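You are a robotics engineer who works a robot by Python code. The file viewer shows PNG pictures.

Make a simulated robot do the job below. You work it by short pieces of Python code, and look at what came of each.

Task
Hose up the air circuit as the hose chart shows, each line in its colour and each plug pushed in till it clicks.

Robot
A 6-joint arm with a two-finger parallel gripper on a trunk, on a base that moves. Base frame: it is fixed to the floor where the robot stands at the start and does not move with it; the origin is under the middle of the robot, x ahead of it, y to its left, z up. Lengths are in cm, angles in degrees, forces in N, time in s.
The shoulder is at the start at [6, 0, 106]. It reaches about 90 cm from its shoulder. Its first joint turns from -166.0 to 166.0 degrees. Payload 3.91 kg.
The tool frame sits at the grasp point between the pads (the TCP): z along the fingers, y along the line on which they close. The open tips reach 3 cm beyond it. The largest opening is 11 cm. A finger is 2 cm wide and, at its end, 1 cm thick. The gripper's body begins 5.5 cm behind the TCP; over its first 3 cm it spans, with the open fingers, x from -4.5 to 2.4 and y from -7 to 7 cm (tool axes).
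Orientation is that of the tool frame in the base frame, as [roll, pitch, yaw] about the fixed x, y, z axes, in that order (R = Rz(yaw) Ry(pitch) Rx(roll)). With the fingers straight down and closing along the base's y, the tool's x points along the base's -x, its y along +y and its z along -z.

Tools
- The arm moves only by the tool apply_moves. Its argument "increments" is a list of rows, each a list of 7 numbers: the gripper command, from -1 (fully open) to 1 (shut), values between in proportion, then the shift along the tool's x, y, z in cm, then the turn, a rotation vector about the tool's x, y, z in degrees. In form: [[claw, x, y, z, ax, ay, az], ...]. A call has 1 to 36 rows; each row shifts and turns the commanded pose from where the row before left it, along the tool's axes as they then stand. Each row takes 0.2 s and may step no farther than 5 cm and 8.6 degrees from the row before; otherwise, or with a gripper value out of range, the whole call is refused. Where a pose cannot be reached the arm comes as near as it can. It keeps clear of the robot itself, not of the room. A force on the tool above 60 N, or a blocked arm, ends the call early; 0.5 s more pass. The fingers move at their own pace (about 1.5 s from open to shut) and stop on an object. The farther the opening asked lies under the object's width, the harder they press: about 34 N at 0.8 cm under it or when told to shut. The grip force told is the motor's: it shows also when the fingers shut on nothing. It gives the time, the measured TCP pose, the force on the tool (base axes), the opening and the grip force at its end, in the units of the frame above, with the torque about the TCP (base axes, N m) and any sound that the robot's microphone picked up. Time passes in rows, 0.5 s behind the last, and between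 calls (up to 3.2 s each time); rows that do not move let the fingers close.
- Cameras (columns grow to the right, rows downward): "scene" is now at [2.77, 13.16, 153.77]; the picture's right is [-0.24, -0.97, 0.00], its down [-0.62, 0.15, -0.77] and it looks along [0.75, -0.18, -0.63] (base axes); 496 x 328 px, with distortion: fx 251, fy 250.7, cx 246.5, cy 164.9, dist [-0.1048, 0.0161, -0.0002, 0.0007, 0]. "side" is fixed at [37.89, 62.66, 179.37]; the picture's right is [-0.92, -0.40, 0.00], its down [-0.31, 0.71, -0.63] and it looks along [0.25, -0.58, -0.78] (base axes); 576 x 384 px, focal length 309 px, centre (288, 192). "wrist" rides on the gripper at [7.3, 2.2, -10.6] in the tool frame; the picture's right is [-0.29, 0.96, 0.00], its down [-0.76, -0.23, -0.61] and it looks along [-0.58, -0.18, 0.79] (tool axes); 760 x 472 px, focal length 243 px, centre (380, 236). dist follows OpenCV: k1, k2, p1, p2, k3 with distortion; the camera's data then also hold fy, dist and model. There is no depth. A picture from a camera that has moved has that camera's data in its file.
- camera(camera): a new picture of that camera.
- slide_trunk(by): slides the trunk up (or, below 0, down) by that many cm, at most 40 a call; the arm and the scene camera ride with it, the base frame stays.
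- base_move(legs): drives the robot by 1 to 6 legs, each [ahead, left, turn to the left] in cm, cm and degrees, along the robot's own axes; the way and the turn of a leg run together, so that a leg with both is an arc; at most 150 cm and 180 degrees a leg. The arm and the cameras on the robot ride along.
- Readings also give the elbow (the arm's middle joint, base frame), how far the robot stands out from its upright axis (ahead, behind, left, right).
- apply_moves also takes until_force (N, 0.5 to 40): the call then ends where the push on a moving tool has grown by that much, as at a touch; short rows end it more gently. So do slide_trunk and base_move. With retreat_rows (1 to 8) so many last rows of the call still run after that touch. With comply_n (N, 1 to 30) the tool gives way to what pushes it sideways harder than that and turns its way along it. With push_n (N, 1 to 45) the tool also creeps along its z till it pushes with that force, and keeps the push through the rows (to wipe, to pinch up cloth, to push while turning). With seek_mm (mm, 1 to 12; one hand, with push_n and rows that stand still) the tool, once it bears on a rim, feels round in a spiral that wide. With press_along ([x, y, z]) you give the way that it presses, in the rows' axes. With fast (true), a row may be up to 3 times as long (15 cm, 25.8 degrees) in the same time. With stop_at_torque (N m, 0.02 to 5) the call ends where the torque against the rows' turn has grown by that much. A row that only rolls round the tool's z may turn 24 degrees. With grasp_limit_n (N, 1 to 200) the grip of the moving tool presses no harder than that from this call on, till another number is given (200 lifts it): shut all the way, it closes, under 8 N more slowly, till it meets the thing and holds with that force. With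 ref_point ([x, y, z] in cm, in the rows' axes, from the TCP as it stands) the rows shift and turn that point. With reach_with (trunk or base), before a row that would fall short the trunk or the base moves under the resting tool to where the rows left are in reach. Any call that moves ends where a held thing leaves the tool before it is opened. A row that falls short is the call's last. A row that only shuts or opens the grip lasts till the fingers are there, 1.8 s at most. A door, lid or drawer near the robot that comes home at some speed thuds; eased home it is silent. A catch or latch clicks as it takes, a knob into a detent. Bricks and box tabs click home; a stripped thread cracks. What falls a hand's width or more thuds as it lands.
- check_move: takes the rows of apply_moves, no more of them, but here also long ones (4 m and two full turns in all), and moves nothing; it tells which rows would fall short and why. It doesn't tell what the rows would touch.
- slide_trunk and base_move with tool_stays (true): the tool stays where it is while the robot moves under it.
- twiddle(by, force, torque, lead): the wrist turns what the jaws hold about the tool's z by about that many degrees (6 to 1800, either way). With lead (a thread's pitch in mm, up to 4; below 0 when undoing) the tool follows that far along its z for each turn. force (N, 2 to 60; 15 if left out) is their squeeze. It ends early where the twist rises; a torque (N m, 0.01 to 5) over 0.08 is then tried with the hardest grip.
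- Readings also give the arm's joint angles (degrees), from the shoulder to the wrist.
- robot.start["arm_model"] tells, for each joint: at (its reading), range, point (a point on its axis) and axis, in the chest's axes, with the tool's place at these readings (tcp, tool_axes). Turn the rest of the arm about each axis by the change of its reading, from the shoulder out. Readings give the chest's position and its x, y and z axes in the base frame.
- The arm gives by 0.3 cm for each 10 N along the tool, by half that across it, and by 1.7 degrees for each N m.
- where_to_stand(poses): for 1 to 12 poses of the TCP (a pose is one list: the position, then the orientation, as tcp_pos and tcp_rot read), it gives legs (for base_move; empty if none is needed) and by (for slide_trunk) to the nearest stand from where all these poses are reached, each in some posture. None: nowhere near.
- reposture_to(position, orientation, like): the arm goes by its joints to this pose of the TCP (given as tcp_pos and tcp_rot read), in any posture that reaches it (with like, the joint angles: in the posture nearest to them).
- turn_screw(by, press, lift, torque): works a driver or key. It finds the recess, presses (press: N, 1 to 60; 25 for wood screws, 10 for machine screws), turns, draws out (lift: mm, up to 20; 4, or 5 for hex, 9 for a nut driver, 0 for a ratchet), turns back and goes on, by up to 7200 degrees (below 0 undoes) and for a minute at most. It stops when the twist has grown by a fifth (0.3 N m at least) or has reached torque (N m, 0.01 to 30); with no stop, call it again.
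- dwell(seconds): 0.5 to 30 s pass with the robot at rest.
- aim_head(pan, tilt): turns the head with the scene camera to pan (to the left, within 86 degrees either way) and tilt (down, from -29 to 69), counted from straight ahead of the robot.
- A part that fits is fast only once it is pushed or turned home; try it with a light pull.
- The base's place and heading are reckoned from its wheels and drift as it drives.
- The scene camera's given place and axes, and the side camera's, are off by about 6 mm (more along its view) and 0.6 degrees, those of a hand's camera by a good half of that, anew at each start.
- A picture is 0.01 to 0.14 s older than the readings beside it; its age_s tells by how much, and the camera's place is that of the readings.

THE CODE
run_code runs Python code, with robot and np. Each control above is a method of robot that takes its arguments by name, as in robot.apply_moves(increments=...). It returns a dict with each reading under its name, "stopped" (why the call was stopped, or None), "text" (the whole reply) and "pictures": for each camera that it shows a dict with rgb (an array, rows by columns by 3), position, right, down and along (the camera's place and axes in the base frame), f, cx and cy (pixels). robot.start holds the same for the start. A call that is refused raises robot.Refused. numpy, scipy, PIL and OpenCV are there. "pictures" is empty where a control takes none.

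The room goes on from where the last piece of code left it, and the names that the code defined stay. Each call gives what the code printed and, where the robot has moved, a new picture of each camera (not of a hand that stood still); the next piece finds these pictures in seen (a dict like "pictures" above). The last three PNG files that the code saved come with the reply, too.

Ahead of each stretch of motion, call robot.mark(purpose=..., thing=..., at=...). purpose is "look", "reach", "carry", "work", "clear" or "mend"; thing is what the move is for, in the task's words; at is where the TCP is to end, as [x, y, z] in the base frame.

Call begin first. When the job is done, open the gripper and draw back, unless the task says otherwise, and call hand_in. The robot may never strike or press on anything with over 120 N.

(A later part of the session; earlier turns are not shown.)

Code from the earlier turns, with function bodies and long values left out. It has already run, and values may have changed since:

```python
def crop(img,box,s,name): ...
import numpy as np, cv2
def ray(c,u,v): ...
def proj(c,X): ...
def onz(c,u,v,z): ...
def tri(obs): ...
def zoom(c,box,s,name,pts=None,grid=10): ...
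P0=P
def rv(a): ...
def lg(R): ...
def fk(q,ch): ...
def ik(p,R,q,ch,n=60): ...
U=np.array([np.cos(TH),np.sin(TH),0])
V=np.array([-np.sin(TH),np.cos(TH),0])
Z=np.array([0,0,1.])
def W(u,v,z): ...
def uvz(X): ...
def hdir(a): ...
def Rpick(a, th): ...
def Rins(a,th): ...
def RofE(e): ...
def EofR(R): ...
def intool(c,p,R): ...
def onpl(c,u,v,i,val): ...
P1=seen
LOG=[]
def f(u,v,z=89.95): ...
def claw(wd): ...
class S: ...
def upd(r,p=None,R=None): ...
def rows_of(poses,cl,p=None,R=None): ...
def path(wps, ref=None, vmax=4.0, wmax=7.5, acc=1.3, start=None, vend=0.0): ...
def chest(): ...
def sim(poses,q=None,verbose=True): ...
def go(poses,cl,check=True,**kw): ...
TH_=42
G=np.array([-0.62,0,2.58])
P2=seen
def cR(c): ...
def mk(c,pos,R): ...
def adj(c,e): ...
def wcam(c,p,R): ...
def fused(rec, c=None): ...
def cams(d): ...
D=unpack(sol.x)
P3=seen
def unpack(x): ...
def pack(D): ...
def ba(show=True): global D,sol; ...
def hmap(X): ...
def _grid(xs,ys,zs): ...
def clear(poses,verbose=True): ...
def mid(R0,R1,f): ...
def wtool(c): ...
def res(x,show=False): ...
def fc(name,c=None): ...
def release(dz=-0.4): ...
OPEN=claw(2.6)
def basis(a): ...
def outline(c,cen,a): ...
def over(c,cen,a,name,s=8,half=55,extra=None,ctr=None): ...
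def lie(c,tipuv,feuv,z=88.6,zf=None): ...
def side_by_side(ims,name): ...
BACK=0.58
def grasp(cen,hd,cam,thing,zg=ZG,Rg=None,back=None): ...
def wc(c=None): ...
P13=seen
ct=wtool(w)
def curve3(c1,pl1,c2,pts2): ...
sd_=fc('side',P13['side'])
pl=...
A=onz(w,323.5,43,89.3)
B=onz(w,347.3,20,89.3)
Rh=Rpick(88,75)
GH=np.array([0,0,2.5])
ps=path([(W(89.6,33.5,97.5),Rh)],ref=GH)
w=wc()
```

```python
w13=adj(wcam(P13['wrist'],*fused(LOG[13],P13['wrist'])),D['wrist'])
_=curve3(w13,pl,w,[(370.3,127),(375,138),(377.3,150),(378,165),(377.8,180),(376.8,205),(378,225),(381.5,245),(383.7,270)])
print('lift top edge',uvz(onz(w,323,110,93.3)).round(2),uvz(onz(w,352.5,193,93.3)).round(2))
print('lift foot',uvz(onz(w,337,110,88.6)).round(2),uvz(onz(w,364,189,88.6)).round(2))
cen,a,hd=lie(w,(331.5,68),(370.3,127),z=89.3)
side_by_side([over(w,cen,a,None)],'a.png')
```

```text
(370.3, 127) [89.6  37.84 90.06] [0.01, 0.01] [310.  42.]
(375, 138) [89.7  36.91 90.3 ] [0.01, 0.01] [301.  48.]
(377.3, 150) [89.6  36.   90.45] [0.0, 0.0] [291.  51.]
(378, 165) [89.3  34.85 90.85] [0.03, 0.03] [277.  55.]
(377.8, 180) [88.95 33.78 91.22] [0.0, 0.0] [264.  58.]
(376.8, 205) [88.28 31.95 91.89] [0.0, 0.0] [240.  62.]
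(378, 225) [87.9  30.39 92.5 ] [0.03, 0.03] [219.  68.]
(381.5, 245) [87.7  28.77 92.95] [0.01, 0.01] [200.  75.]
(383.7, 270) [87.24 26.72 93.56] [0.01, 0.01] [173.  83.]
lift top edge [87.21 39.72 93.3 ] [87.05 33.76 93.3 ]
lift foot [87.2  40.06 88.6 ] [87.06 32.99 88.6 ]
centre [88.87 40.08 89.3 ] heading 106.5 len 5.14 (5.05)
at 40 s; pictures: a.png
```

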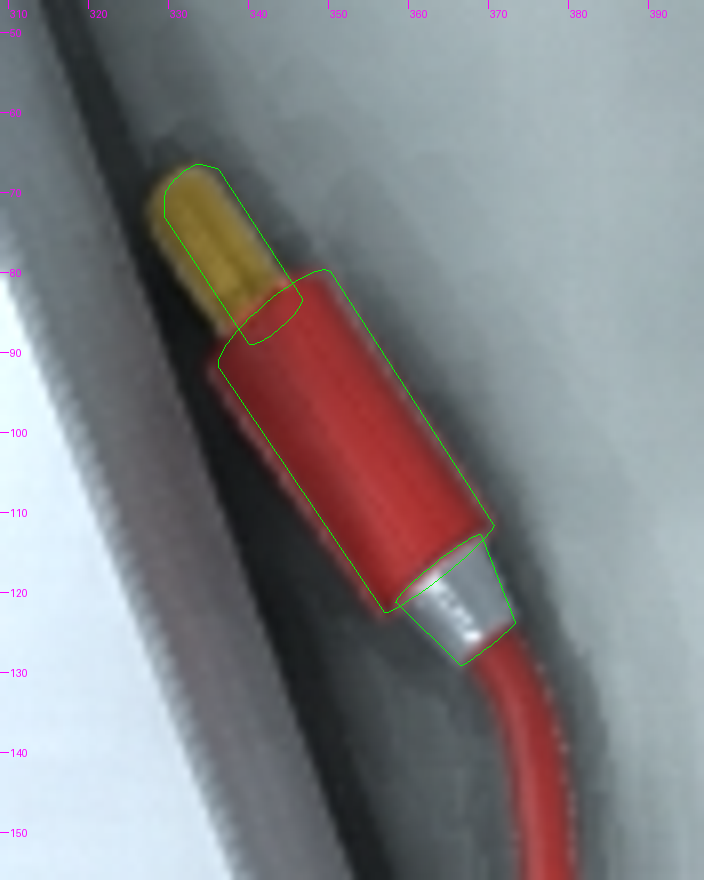

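```python
Rh=Rpick(90,75)
pf,Rf=fused(LOG[-1],w['raw']); off=(S.p+S.R@GH)-(pf+Rf@GH); print(uvz(off))
g=W(89.65,35.9,89.8)+0.7*off*[1,1,0]
robot.mark(purpose="mend",thing="red hose, take it behind its plug",at=list(g-Rh@GH))
ps=path([(g+Z*5,Rh),(g,Rh)],ref=GH,vmax=1.2,acc=0.6)
r=go(ps,claw(1.35),until_force=4)
if not r['stopped']:
    r=go([(S.p,S.R)],1.0,check=False,grasp_limit_n=15)
w=wc();zoom(w,(290,60,470,280),5,'a.png')
```

```text
[-0.03365547  0.29499276  0.14127557]
sim n 10 ok True min [-16.  60.  21.  14.  83. 105.] max [-13.  64.  29.  15.  93. 107.] step [1. 1. 2. 0. 2. 0.] end [-16.  64.  29.  15.  83. 105.]
#15 t43.9 tcp(uvz) [89.58 35.28 92.29] err [-0.05 -0.18  0.08] [ 0.2  0.1 -0.4] F [-0.  -1.6  1.7] T [-0.06 -0.02  0.01] w 1.33 0.1 q [-15.5  64.1  29.1  14.6  82.8 104.8] chestz 98.26 stop: None ["joints allow a turn about the tool's z of: [60.0, -270.0]", 'stops so far: 1, the hardest at 64 N']
#16 t44.8 tcp(uvz) [89.57 35.25 92.29] err [-0.06 -0.21  0.08] [ 0.3 -0.1 -0.4] F [1.6 0.1 4. ] T [ 0.01 -0.01  0.  ] w 0.49 34.2 q [-15.4  63.8  29.6  14.9  82.3 104.6] chestz 98.26 stop: None ['mean force: [-0.02, -0.59, 2.35]', "joints allow a turn about the tool's z of: [60.0, -270.0]", 'stops so far: 1, the hardest at 64 N']
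at 45 s; pictures: scene, wrist, side, a.png
```

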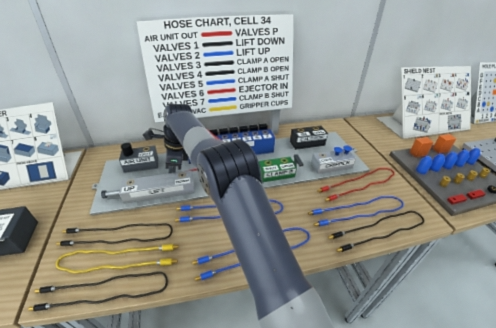

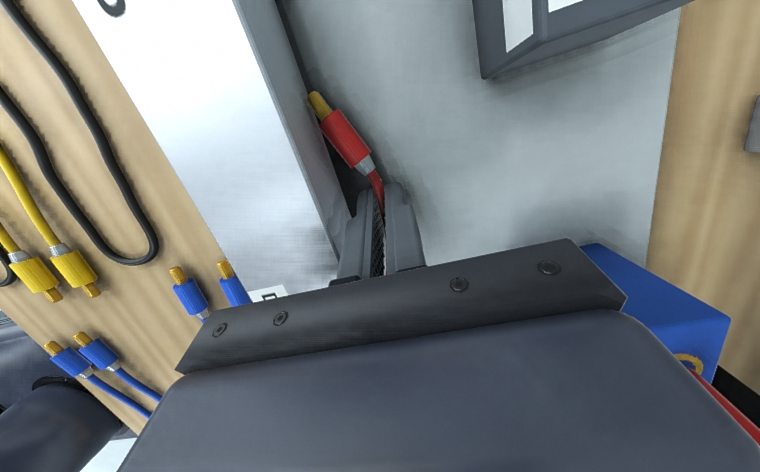

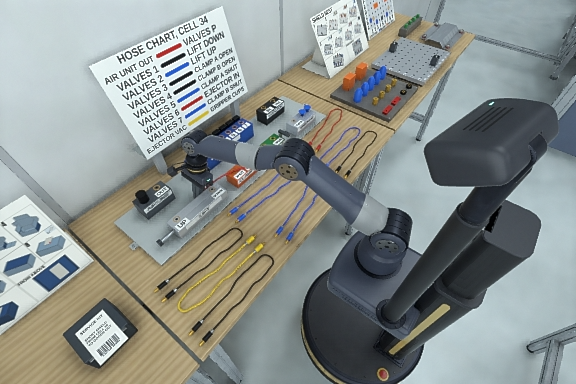

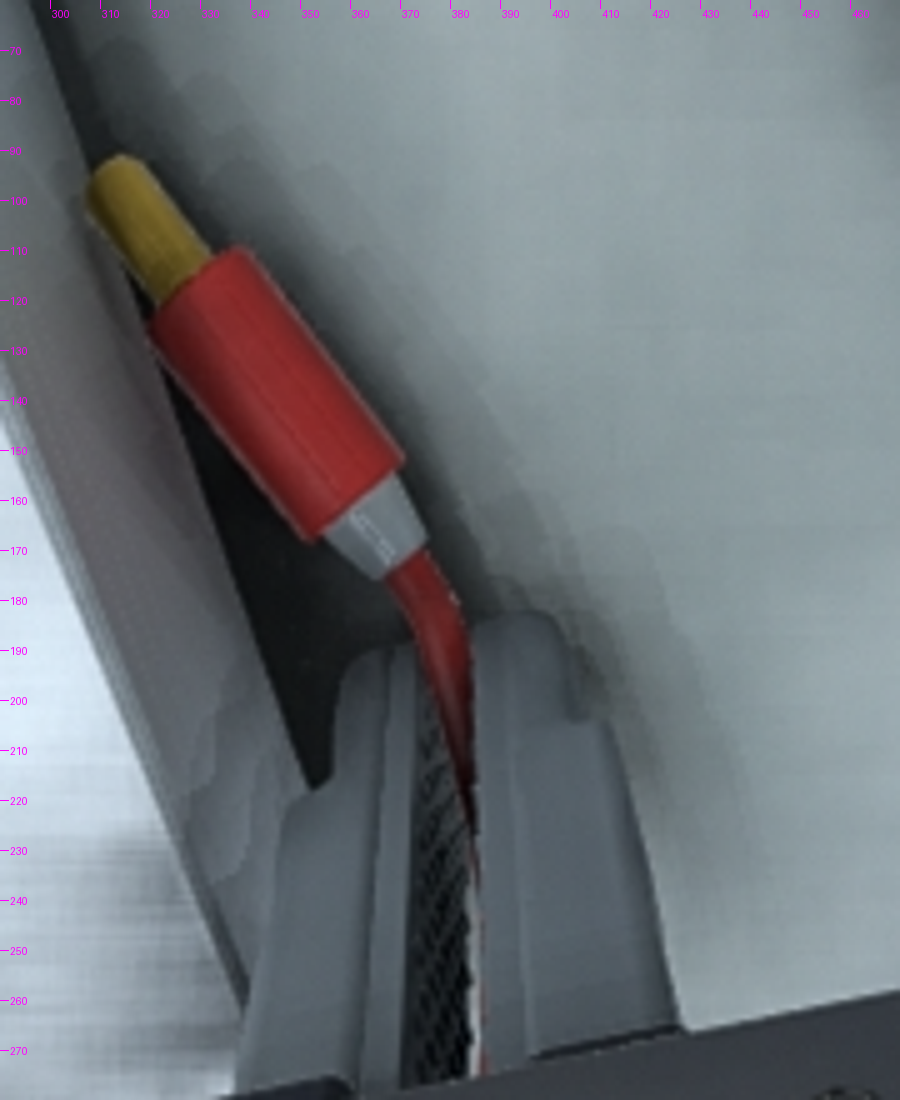

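```python
wps=[(W(89.7,35.3,95),Rpick(90,75)),(W(87,32,101),Rpick(98,75)),(W(76,26,102),Rpick(125,75)),(W(67,15,102),Rpick(165,75)),(W(64.5,3,104),Rpick(195,75))]
ps=path(wps,ref=GH,vmax=3.0);clear(ps);ok,Qs=sim(ps)
robot.mark(purpose="mend",thing="red hose, unhook from CLAMP A's arm",at=list(ps[-1][0]))
r=go(ps,1.0,until_force=8)
side_by_side([zoom(robot.camera(camera='side')['pictures']['side'],(180,110,330,230),5,None,grid=20),zoom(robot.camera(camera='scene')['pictures']['scene'],(170,110,320,230),5,None,grid=20)],'a.png')
```

```text
clear [('body', 4.6, 0), ('cam', 15.3, 0), ('fing', -3.5, 0)]
sim n 20 ok True min [-16.  22.  21.  -6.  82. -25.] max [ 10.  64.  76.  15.  97. 106.] step [ 3.  5.  8.  3.  4. 10.] end [ 10.  22.  75.  -6.  97. -25.]
sim n 20 ok True min [-16.  22.  21.  -6.  82. -25.] max [ 10.  64.  76.  15.  97. 106.] step [ 3.  5.  8.  3.  4. 10.] end [ 10.  22.  75.  -6.  97. -25.]
#17 t66.4 tcp(uvz) [ 65.18   2.98 106.16] err [ 0.05 -0.18 -0.25] [ 0.2  0.  -0.2] F [ 0.6  0.1 -1.3] T [-0.02  0.03  0.02] w 0.54 14.3 q [ 10.8  21.9  75.2  -6.1  96.4 -25.4] chestz 98.2 stop: None ["joints allow a turn about the tool's z of: [190.0, -140.0]", 'stops so far: 1, the hardest at 64 N']
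at 66 s; pictures: scene, wrist, side, a.png
```

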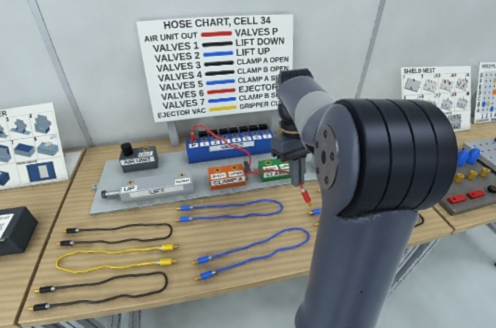

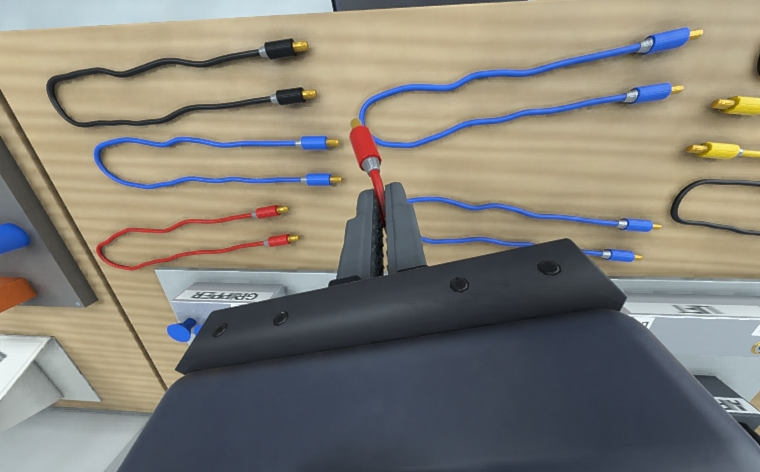

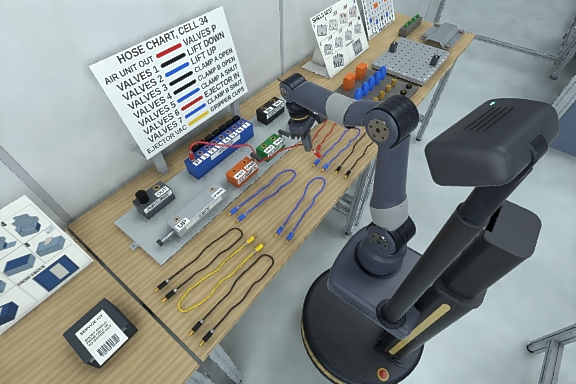

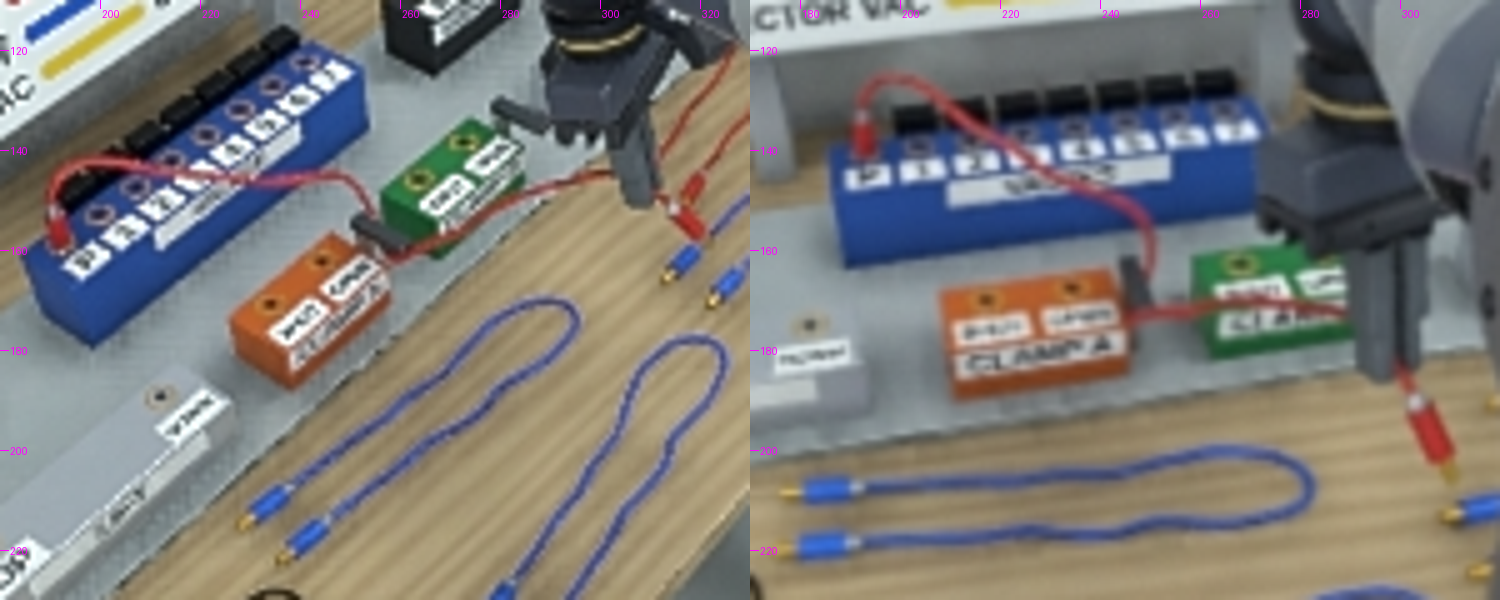

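```python
P17=seen
side_by_side([zoom(seen['side'],(235,135,280,180),16,None,grid=5),zoom(seen['scene'],(228,145,273,190),16,None,grid=5)],'a.png')
```

```text
at 66 s; pictures: a.png
```

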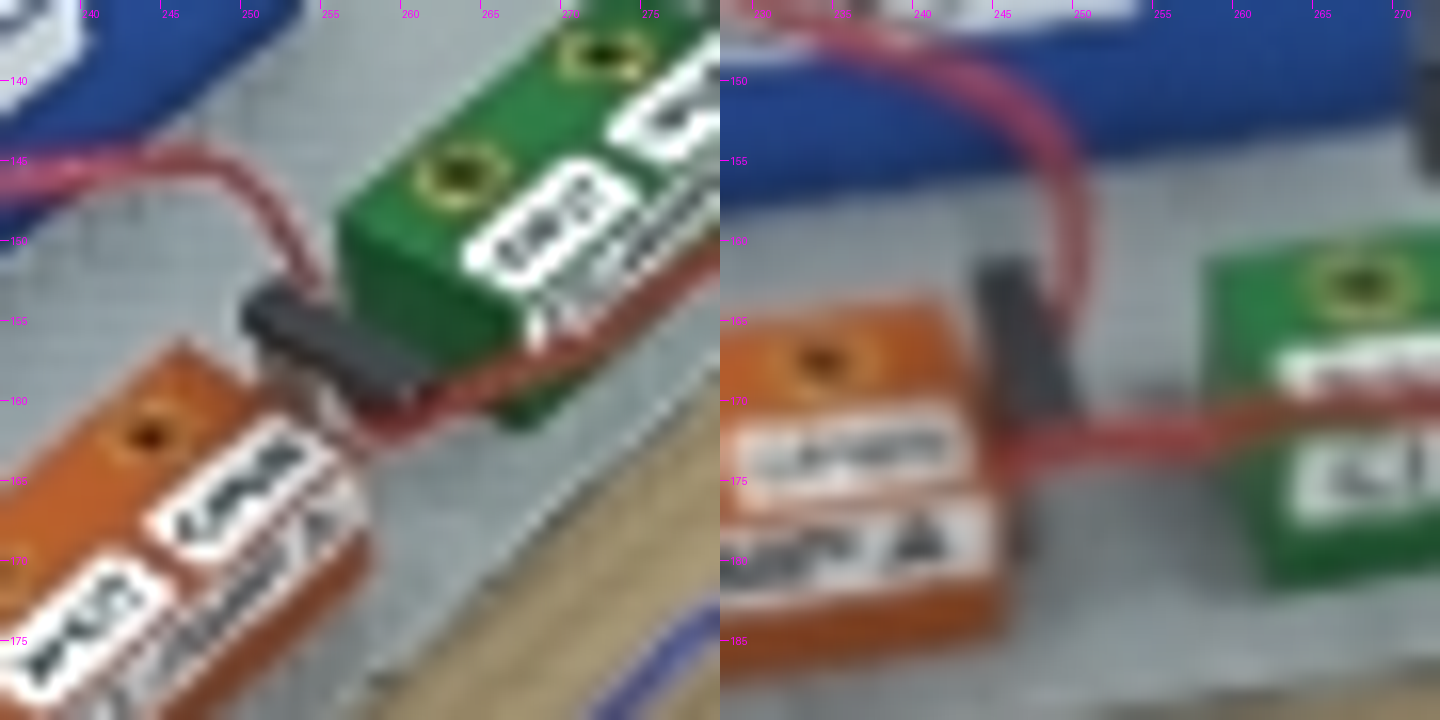

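```python
wps=[(W(63,-1.5,106),Rpick(203,80)),(W(65.5,-0.5,114),Rpick(203,85))]
ps=path(wps,ref=GH,vmax=2.0);ok,Qs=sim(ps)
robot.mark(purpose="mend",thing="red hose, lift it clear of CLAMP A's arm",at=list(ps[-1][0]))
r=go(ps,1.0,until_force=5)
side_by_side([zoom(robot.camera(camera='side')['pictures']['side'],(180,90,330,210),5,None,grid=20),zoom(robot.camera(camera='scene')['pictures']['scene'],(170,100,320,220),5,None,grid=20)],'a.png')
```

```text
sim n 9 ok True min [ 11.  16.  62.  -7.  94. -41.] max [ 18.  22.  77.  -3. 104. -25.] step [2. 2. 4. 1. 3. 5.] end [ 17.  18.  62.  -3. 104. -40.]
sim n 9 ok True min [ 11.  16.  62.  -7.  94. -41.] max [ 18.  22.  77.  -3. 104. -25.] step [2. 2. 4. 1. 3. 5.] end [ 17.  18.  62.  -3. 104. -40.]
#18 t68.9 tcp(uvz) [ 63.52  -0.72 107.03] err [0. 0. 0.] [0. 0. 0.] F [ 1.7  0.8 -1.9] T [0.02 0.01 0.05] w 0.54 15.4 q [ 16.6  18.3  77.8  -6.3  92.8 -37.3] chestz 98.21 stop: stopped in row 4: the force on the tool changed by as much as was asked; the commanded pose now lies on the row's line, as far along as the tool got ["joints allow a turn about the tool's z of: [210.0, -130.0]", 'stops so far: 1, the hardest at 64 N', "stopped in row 4: the force on the tool changed by as much as was asked; the commanded pose now lies on the row's line, as far along as the tool got"]
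at 69 s; pictures: scene, wrist, side, a.png
```

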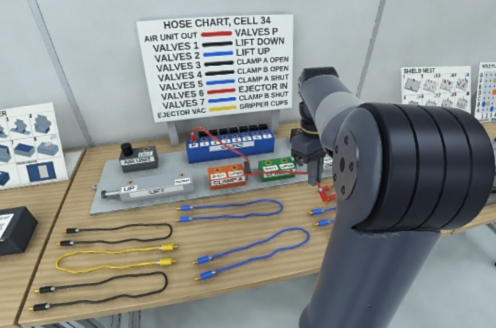

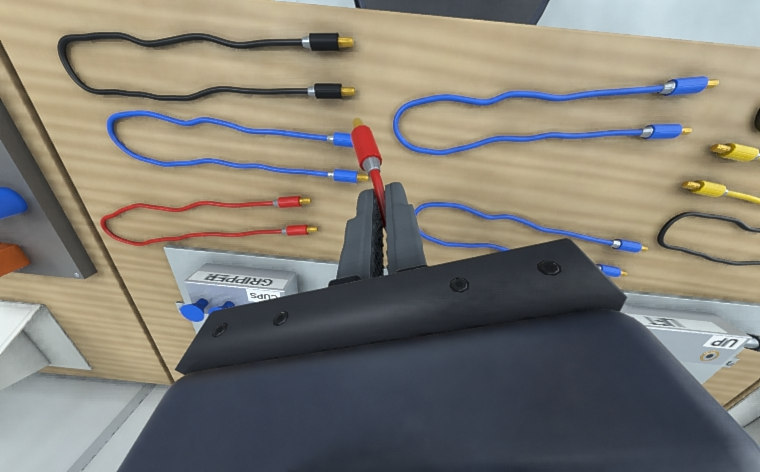

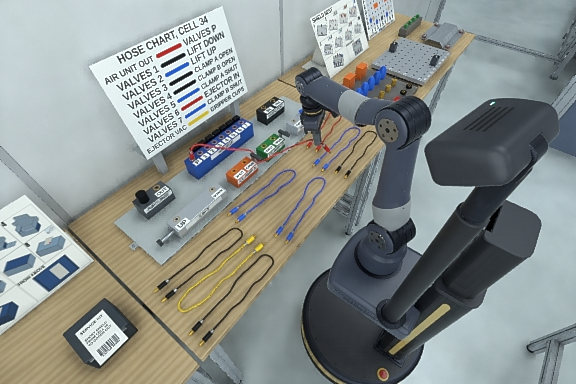

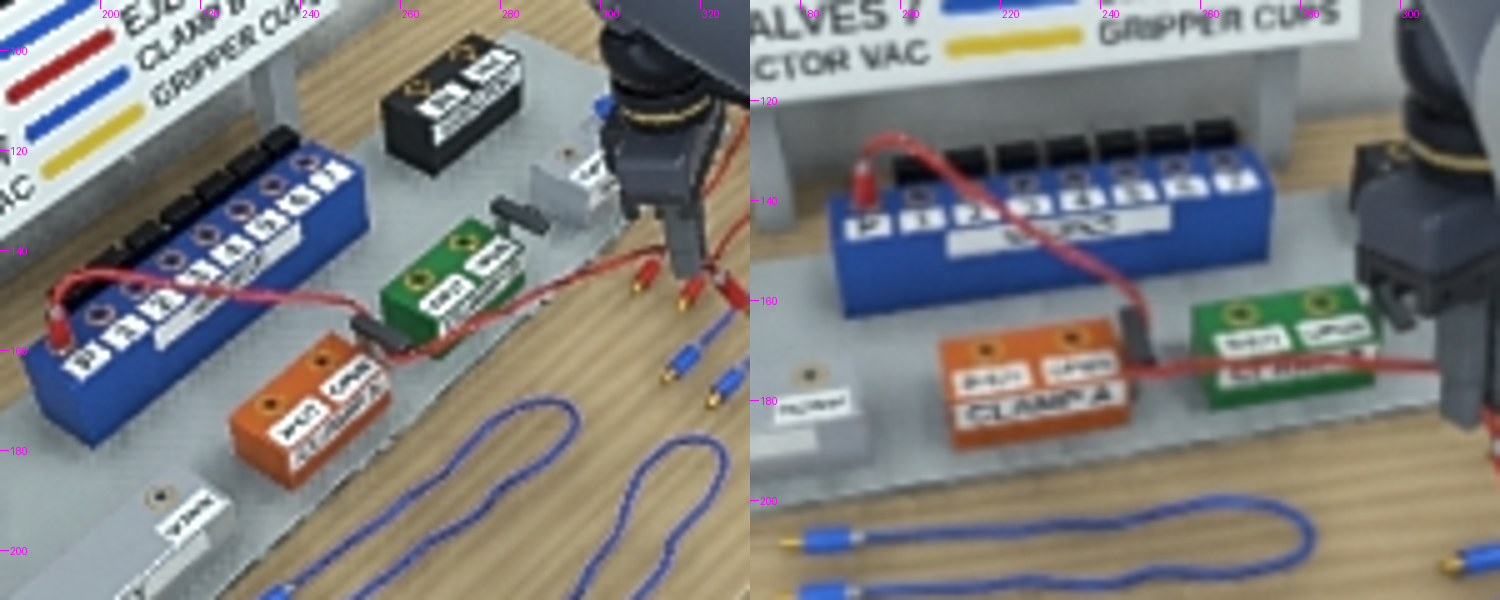

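```python
P18=seen
side_by_side([zoom(seen['side'],(240,140,275,175),20,None,grid=5),zoom(seen['scene'],(232,150,267,185),20,None,grid=5)],'a.png')
side_by_side([zoom(P0['side'],(240,140,275,175),20,None,grid=5),zoom(P0['side'],(268,118,303,153),20,None,grid=5)],'b.png')
side_by_side([zoom(P1['scene'],(232,150,267,185),20,None,grid=5),zoom(P1['scene'],(280,145,315,180),20,None,grid=5)],'c.png')
```

```text
at 69 s; pictures: a.png, b.png, c.png
```

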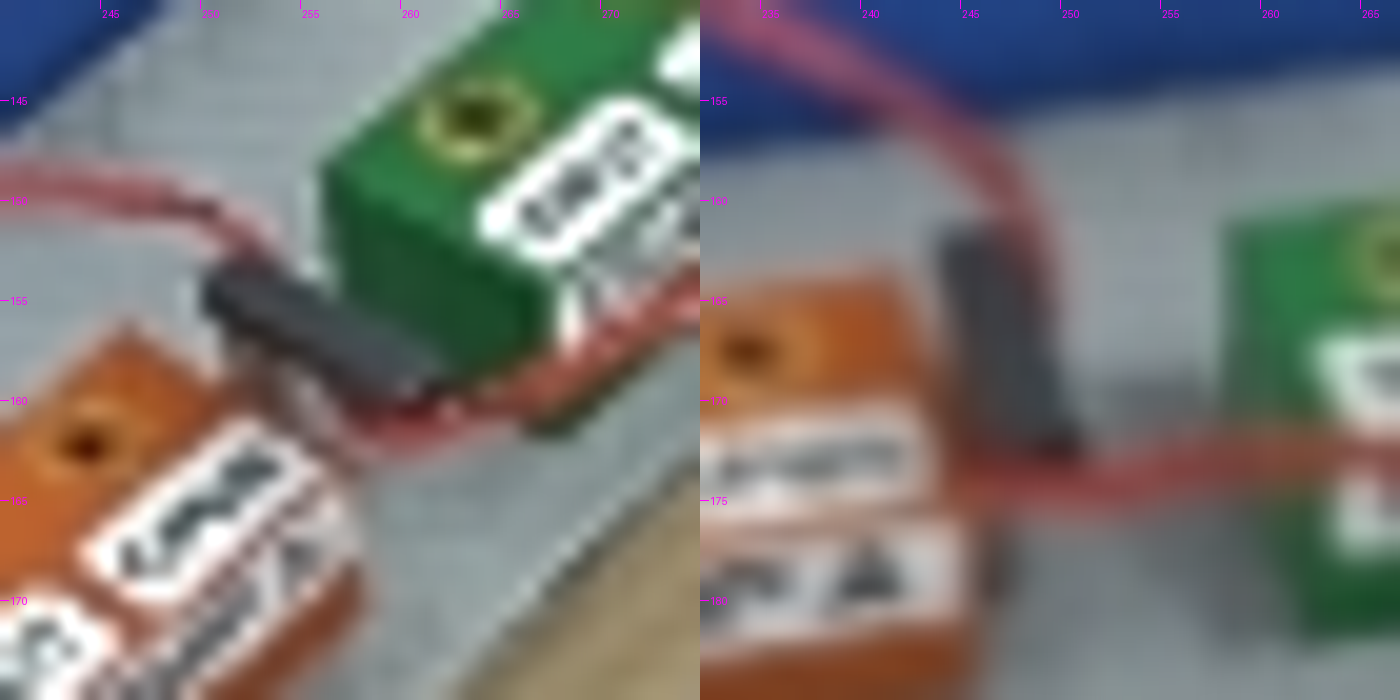

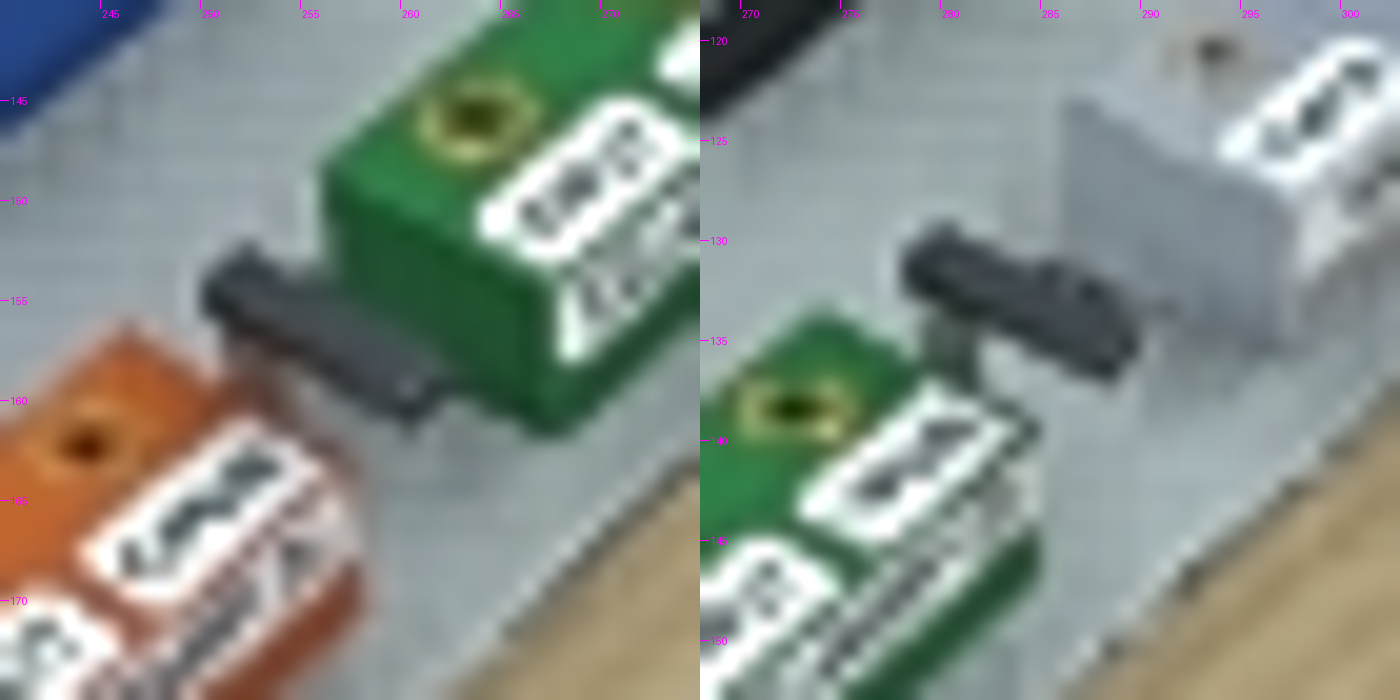

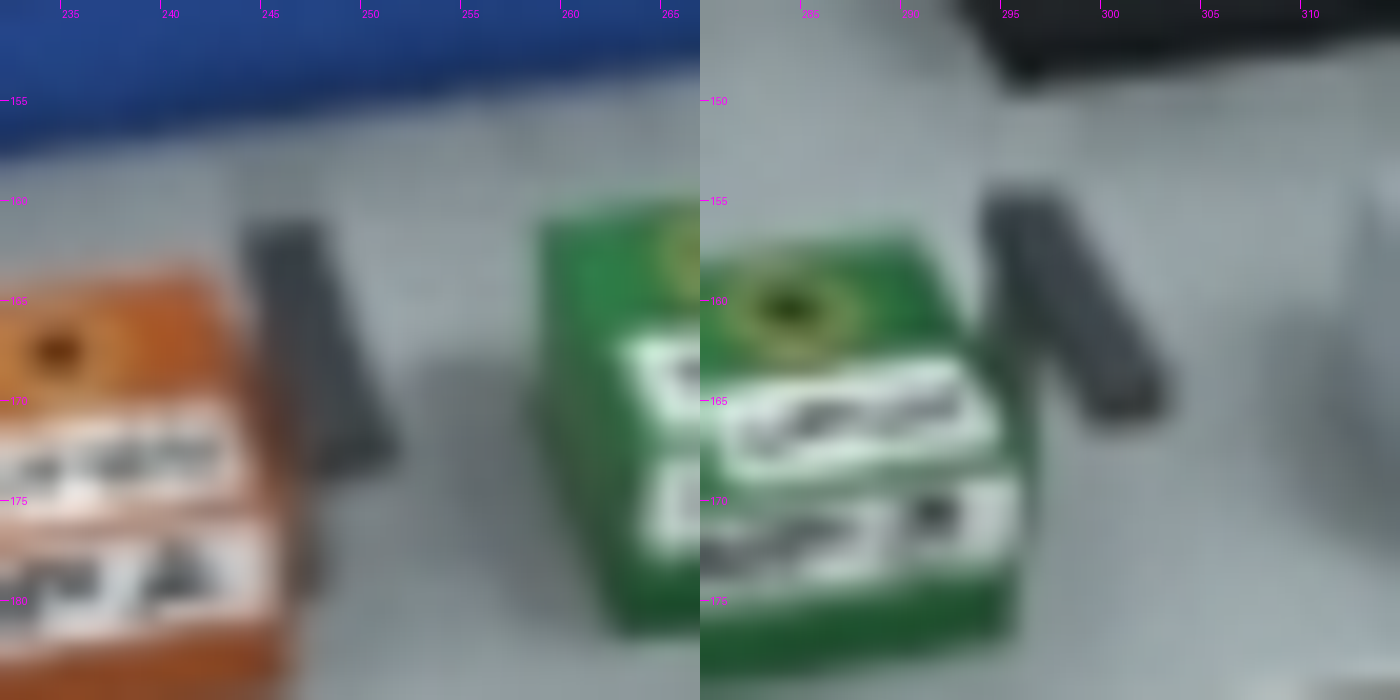

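```python
sd_=fc('side',P18['side']);sc_=fc('scene',P18['scene'])
X,e=tri([(sd_,257.3,161.3),(sc_,245.3,173.3)]);print(uvz(X).round(2),e)
plsc=[(220,141),(232,150.5),(240,154.3),(245,157.5),(248,161),(249.3,165),(248.5,168)]
_=curve3(sc_,plsc,sd_,[(240,149.3),(245,149.7),(250,150.7),(253,152.8)])
plsc=[(244.5,173),(247,174),(251,174.4),(256,173.3),(262,172.8),(280,172),(300,172.5)]
_=curve3(sc_,plsc,sd_,[(258,161.5),(260,161.8),(263,161),(266,160),(270,157),(275,154.5),(290,147.5)])
for X in [(84.3,11.3,88.6),(84.3,11.3,93.3),(81.45,12.2,93.3),(79.7,11.3,95)]: print(X,proj(sd_,W(*X)).round(1),proj(sc_,W(*X)).round(1))
```

```text
[81.01 12.37 94.25] [0.14, 0.14]
(240, 149.3) [ 84.93  16.47 101.52] [0.0, 0.0] [229. 148.]
(245, 149.7) [ 82.61  16.2  102.48] [0.01, 0.01] [232. 150.]
(250, 150.7) [85.19 11.48 96.86] [0.0, 0.0] [245. 158.]
(253, 152.8) [84.62 10.6  95.42] [0.01, 0.01] [248. 162.]
(258, 161.5) [82.14 10.9  92.44] [0.0, 0.0] [249. 174.]
(260, 161.8) [79.81 12.17 94.78] [0.01, 0.01] [247. 174.]
(263, 161) [78.43 11.95 95.87] [0.0, 0.0] [249. 174.]
(266, 160) [77.35 11.42 96.65] [0.0, 0.0] [251. 174.]
(270, 157) [76.72  9.81 97.31] [0.01, 0.01] [257. 173.]
(275, 154.5) [75.35  8.5  98.4 ] [0.01, 0.01] [263. 173.]
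(290, 147.5) [ 71.25   4.78 101.45] [0.01, 0.01] [281. 172.]
(84.3, 11.3, 88.6) [254.  166.4] [246.3 178.8]
(84.3, 11.3, 93.3) [252.9 158.1] [246.4 168.1]
(81.45, 12.2, 93.3) [257.  162.7] [245.7 174.2]
(79.7, 11.3, 95) [261.7 160.2] [249.8 173.3]
at 69 s; pictures: none, as the robot has not moved
```

```python
print(uvz(S.p+S.R@GH))
wps=[(W(62.5,-0.3,100),Rpick(203,85)),(W(61,-0.7,95),Rpick(203,80)),(W(59.8,-1.6,94.2),Rpick(203,78))]
ps=path(wps,ref=GH,vmax=1.5,acc=0.7);ok,Qs=sim(ps)
robot.mark(purpose="mend",thing="red hose, draw it out from under CLAMP A's arm",at=list(ps[-1][0]))
r=go(ps,1.0,until_force=5)
side_by_side([zoom(robot.camera(camera='side')['pictures']['side'],(220,120,300,200),9,None,grid=20),zoom(robot.camera(camera='scene')['pictures']['scene'],(215,130,295,210),9,None,grid=20)],'a.png')
```

```text
[ 63.08345841  -0.87509789 104.57431554]
sim n 10 ok True min [ 17.  16.  78.  -8.  75. -40.] max [ 18.  20.  95.  -3.  93. -37.] step [1. 1. 3. 1. 4. 1.] end [ 18.  20.  95.  -8.  75. -38.]
sim n 10 ok True min [ 17.  16.  78.  -8.  75. -40.] max [ 18.  20.  95.  -3.  93. -37.] step [1. 1. 3. 1. 4. 1.] end [ 18.  20.  95.  -8.  75. -38.]
#19 t74.1 tcp(uvz) [60.33 -1.79 96.76] err [ 0.05 -0.39  0.11] [-0.1  0.4  0.5] F [ 0.7  0.2 -0.7] T [ 0.03 -0.02 -0.01] w 0.54 14.6 q [ 18.4  20.2  94.3  -8.5  75.  -38.8] chestz 98.2 stop: None ["joints allow a turn about the tool's z of: [210.0, -130.0]", 'stops so far: 1, the hardest at 64 N']
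at 74 s; pictures: scene, wrist, side, a.png
```

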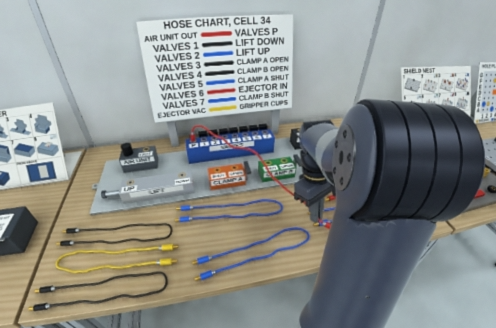

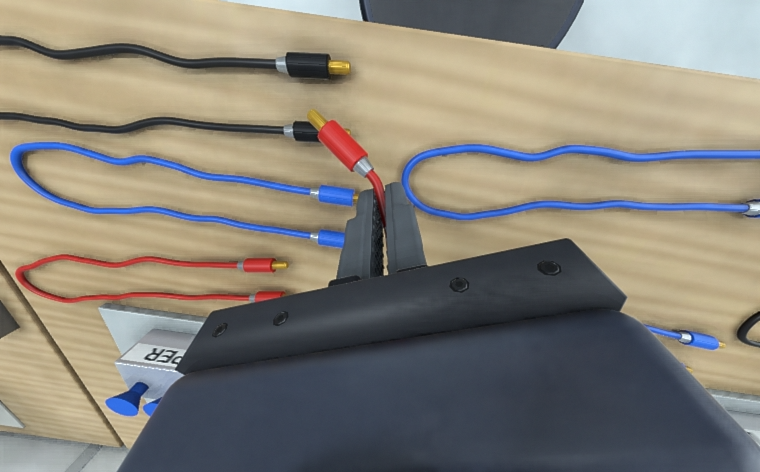

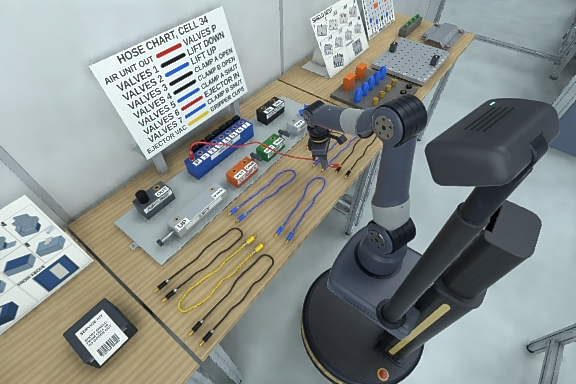

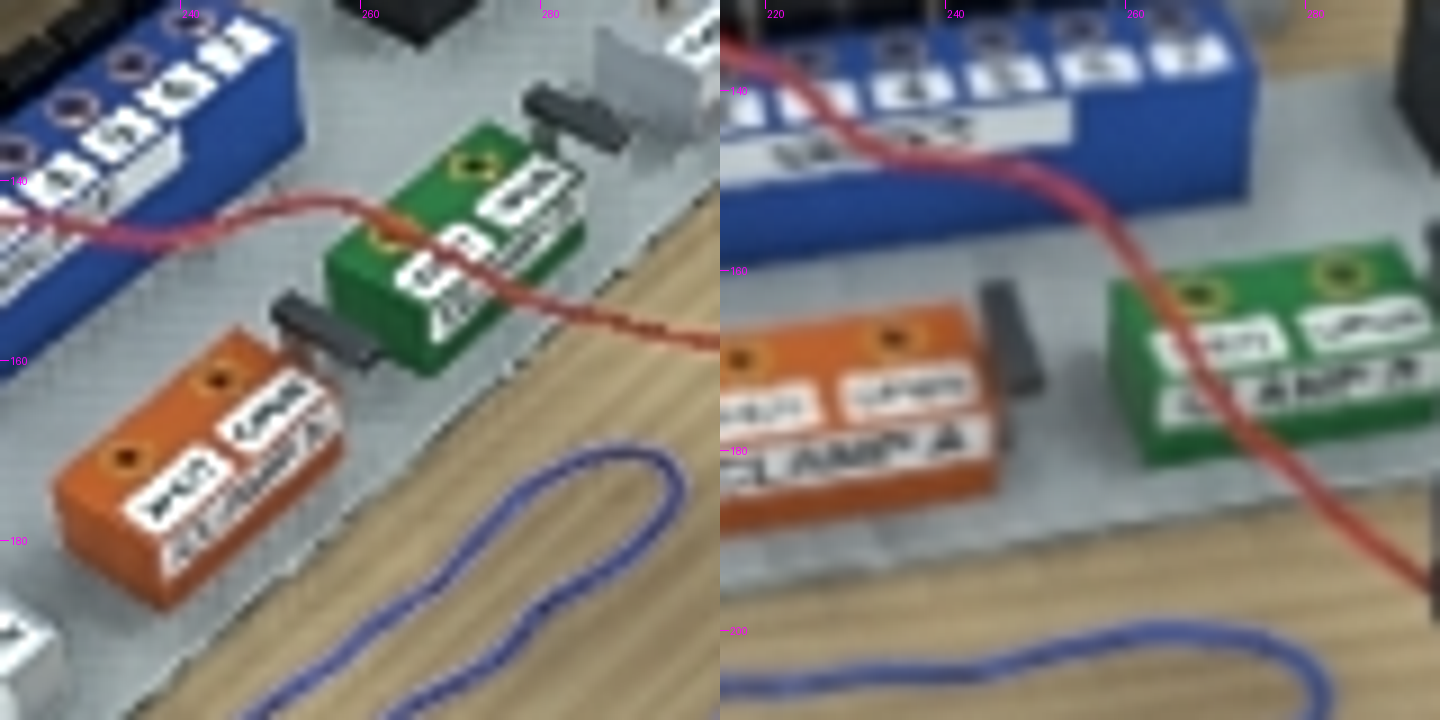

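```python
wps=[(W(61,0,104),Rpick(203,80)),(W(61.5,8,111),Rpick(195,80)),(W(59.5,22,109),Rpick(180,80)),(W(62,30,99),Rpick(168,82)),(W(65.5,30.3,93),Rpick(165,85))]
ps=path(wps,ref=GH,vmax=3.0);ok,Qs=sim(ps)
print([round(float(np.linalg.norm(p+R@GH-W(100.6,26.9,100))),1) for p,R in ps])
robot.mark(purpose="mend",thing="red hose, lay its plug on the bench",at=list(ps[-1][0]))
r=go(ps,1.0)
side_by_side([zoom(robot.camera(camera='side')['pictures']['side'],(170,120,300,260),5,None,grid=20),zoom(robot.camera(camera='scene')['pictures']['scene'],(140,110,280,250),5,None,grid=20)],'a.png')
```

```text
sim n 21 ok True min [-24.  10.  74.  -8.  71. -39.] max [ 18.  27.  94.   5. 103.  37.] step [4. 3. 3. 1. 5. 8.] end [-23.  27.  86.   3.  71.  37.]
[49.9, 49.5, 48.8, 48.3, 47.7, 46.9, 46.1, 45.1, 44.0, 43.3, 43.0, 42.7, 42.4, 41.7, 40.9, 40.1, 39.3, 38.4, 37.1, 36.3, 36.0]
sim n 21 ok True min [-24.  10.  74.  -8.  71. -39.] max [ 18.  27.  94.   5. 103.  37.] step [4. 3. 3. 1. 5. 8.] end [-23.  27.  86.   3.  71.  37.]
#20 t78.7 tcp(uvz) [65.57 30.17 95.61] err [-0.14 -0.07  0.12] [-0.1  0.4  0.4] F [ 0.1 -0.1  0.1] T [-0.01 -0.01 -0.02] w 0.54 14.8 q [-23.2  27.5  85.8   3.3  71.1  36.8] chestz 98.21 stop: None ["joints allow a turn about the tool's z of: [130.0, -210.0]", 'stops so far: 1, the hardest at 64 N']
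at 79 s; pictures: scene, wrist, side, a.png
```

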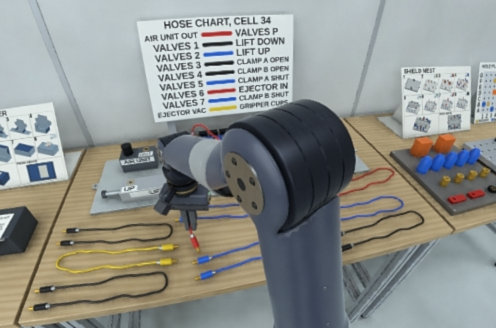

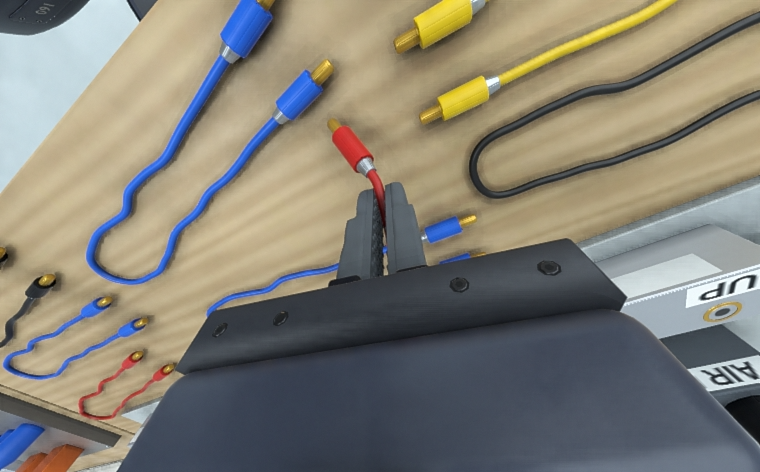

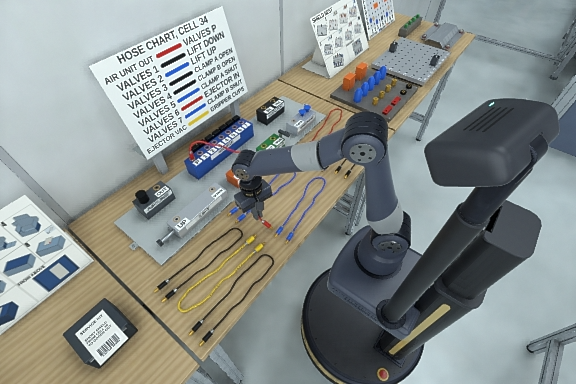

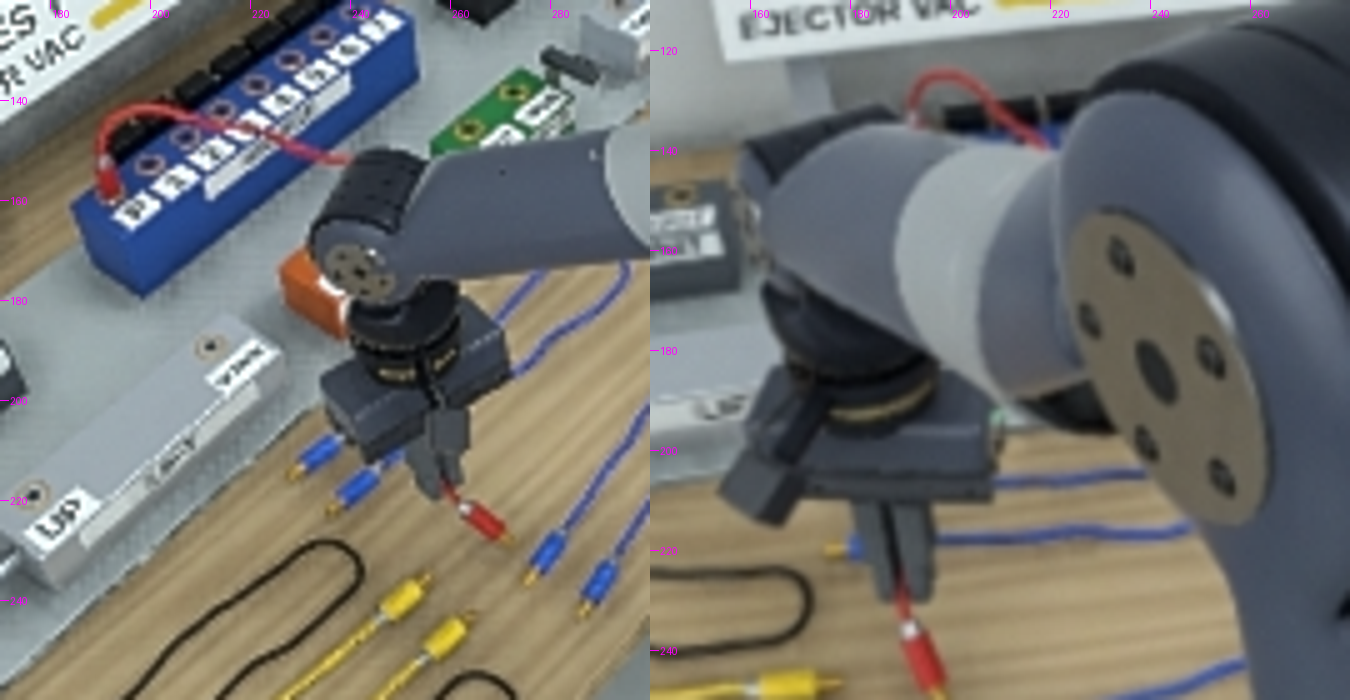

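```python
ps=path([(W(66.6,30.3,88.75),Rpick(163,88))],ref=GH,vmax=1.2,acc=0.6)
robot.mark(purpose="mend",thing="red hose, lay its plug on the bench",at=list(ps[-1][0]))
r=go(ps,1.0,until_force=6)
r=go([(S.p,S.R)],OPEN,check=False,grasp_limit_n=200)
w=wc();zoom(w,(290,80,450,280),5,'a.png')
```

```text
sim n 6 ok True min [-24.  28.  86.   2.  62.  37.] max [-23.  31.  89.   3.  71.  40.] step [0. 1. 1. 0. 2. 1.] end [-24.  31.  89.   2.  62.  40.]
#21 t81.0 tcp(uvz) [66.23 30.25 91.18] err [-0.46 -0.02 -0.07] [-0.4  0.3  0.5] F [0.6 0.  2.6] T [-0.02  0.04  0.03] w 0.54 14.6 q [-23.9  30.9  88.9   1.3  62.3  40. ] chestz 98.21 stop: None ["joints allow a turn about the tool's z of: [130.0, -210.0]", 'stops so far: 1, the hardest at 64 N']
#22 t81.5 tcp(uvz) [66.25 30.17 91.16] err [-0.43 -0.1  -0.09] [-0.5  0.6  0.6] F [ 0.1 -0.9  0.4] T [-0.02 -0.01 -0.01] w 2.53 0.2 q [-23.9  31.   88.8   1.3  62.3  40. ] chestz 98.2 stop: None ['mean force: [0.29, -0.11, 0.76]', "joints allow a turn about the tool's z of: [130.0, -210.0]", 'stops so far: 1, the hardest at 64 N']
at 82 s; pictures: scene, wrist, side, a.png
```

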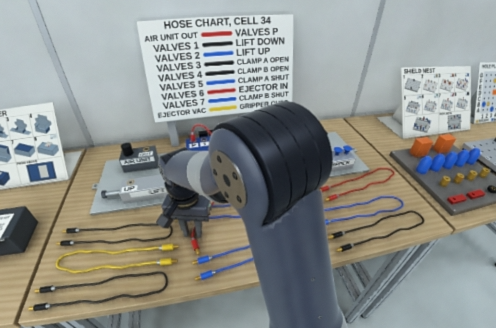

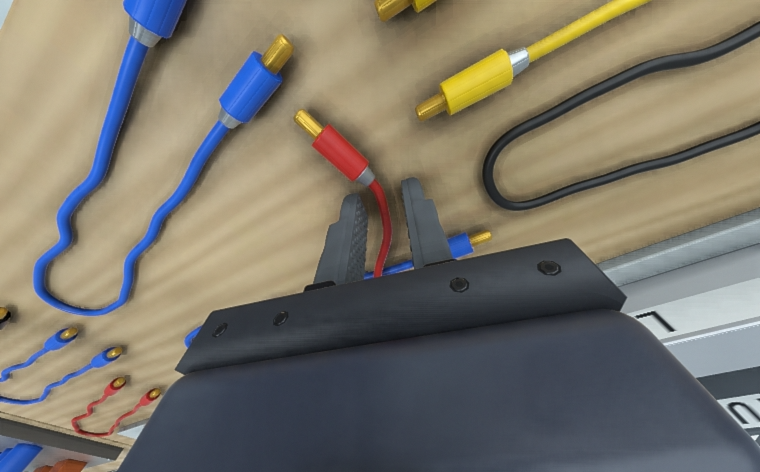

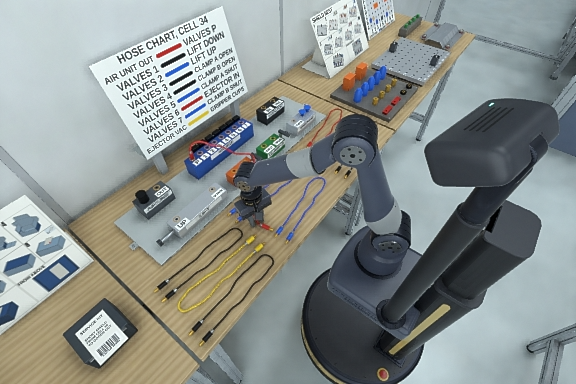

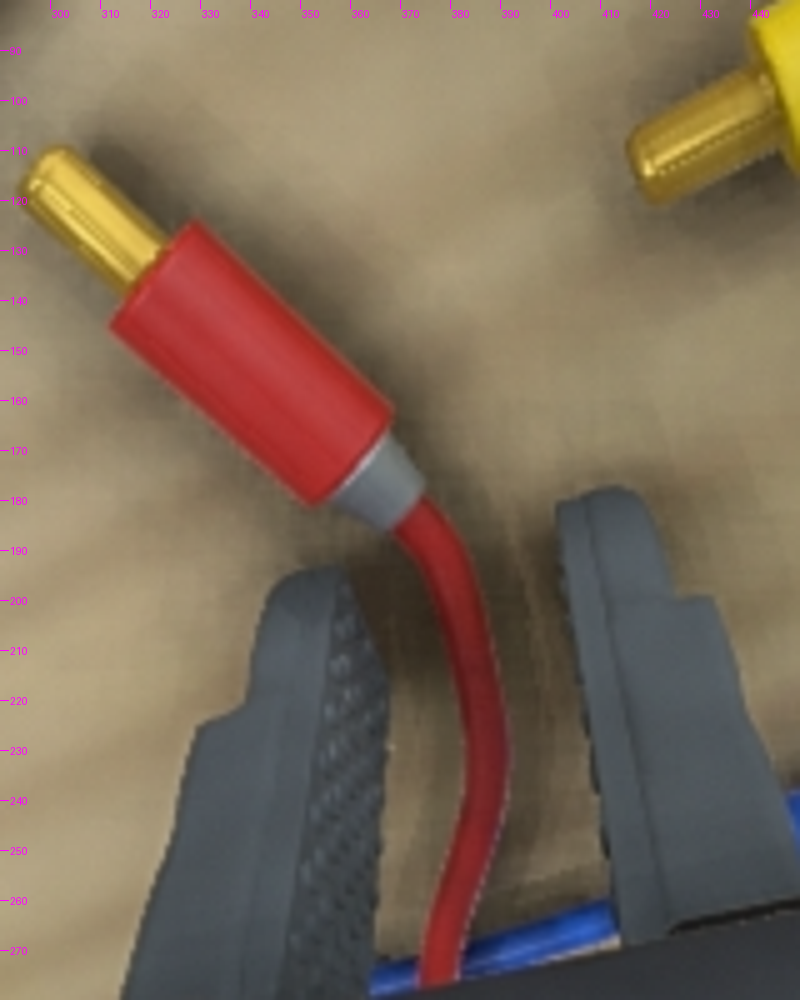

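```python
def sync(f=1.0):
    pf,Rf=fused(LOG[-1],robot.camera(camera='wrist')['pictures']['wrist'])
    S.p=S.p+f*(pf-S.p); S.R=mid(S.R,Rf,f)
sync()
cen,a,hd=lie(w,(298.3,113.3),(371.5,183))
hd%=360
Rg=Rpick(hd,TH_); g=cen-BACK*a
ps=path([(S.p+S.R@G+Z*3.5,S.R),(g+Z*4.5,mid(S.R,Rg,0.85)),(g+Z*3,Rg)]);clear(ps);ok,Qs=sim(ps)
side_by_side([over(w,cen,a,None,s=6),zoom(seen['side'],(190,125,290,235),7,None,grid=20)],'a.png')
```

```text
centre [62.47 29.88 88.6 ] heading -168.9 len 5.05 (5.05)
clear [('body', 6.6, 10), ('cam', 13.2, 0), ('fing', 0.5, 0)]
sim n 11 ok False min [-24.  28.  62.   1.  62.  11.] max [-21.  51.  89.   9. 114.  40.] step [1. 4. 4. 2. 7. 5.] end [-22.  51.  62.   9. 114.  11.]
at 82 s; pictures: a.png
```

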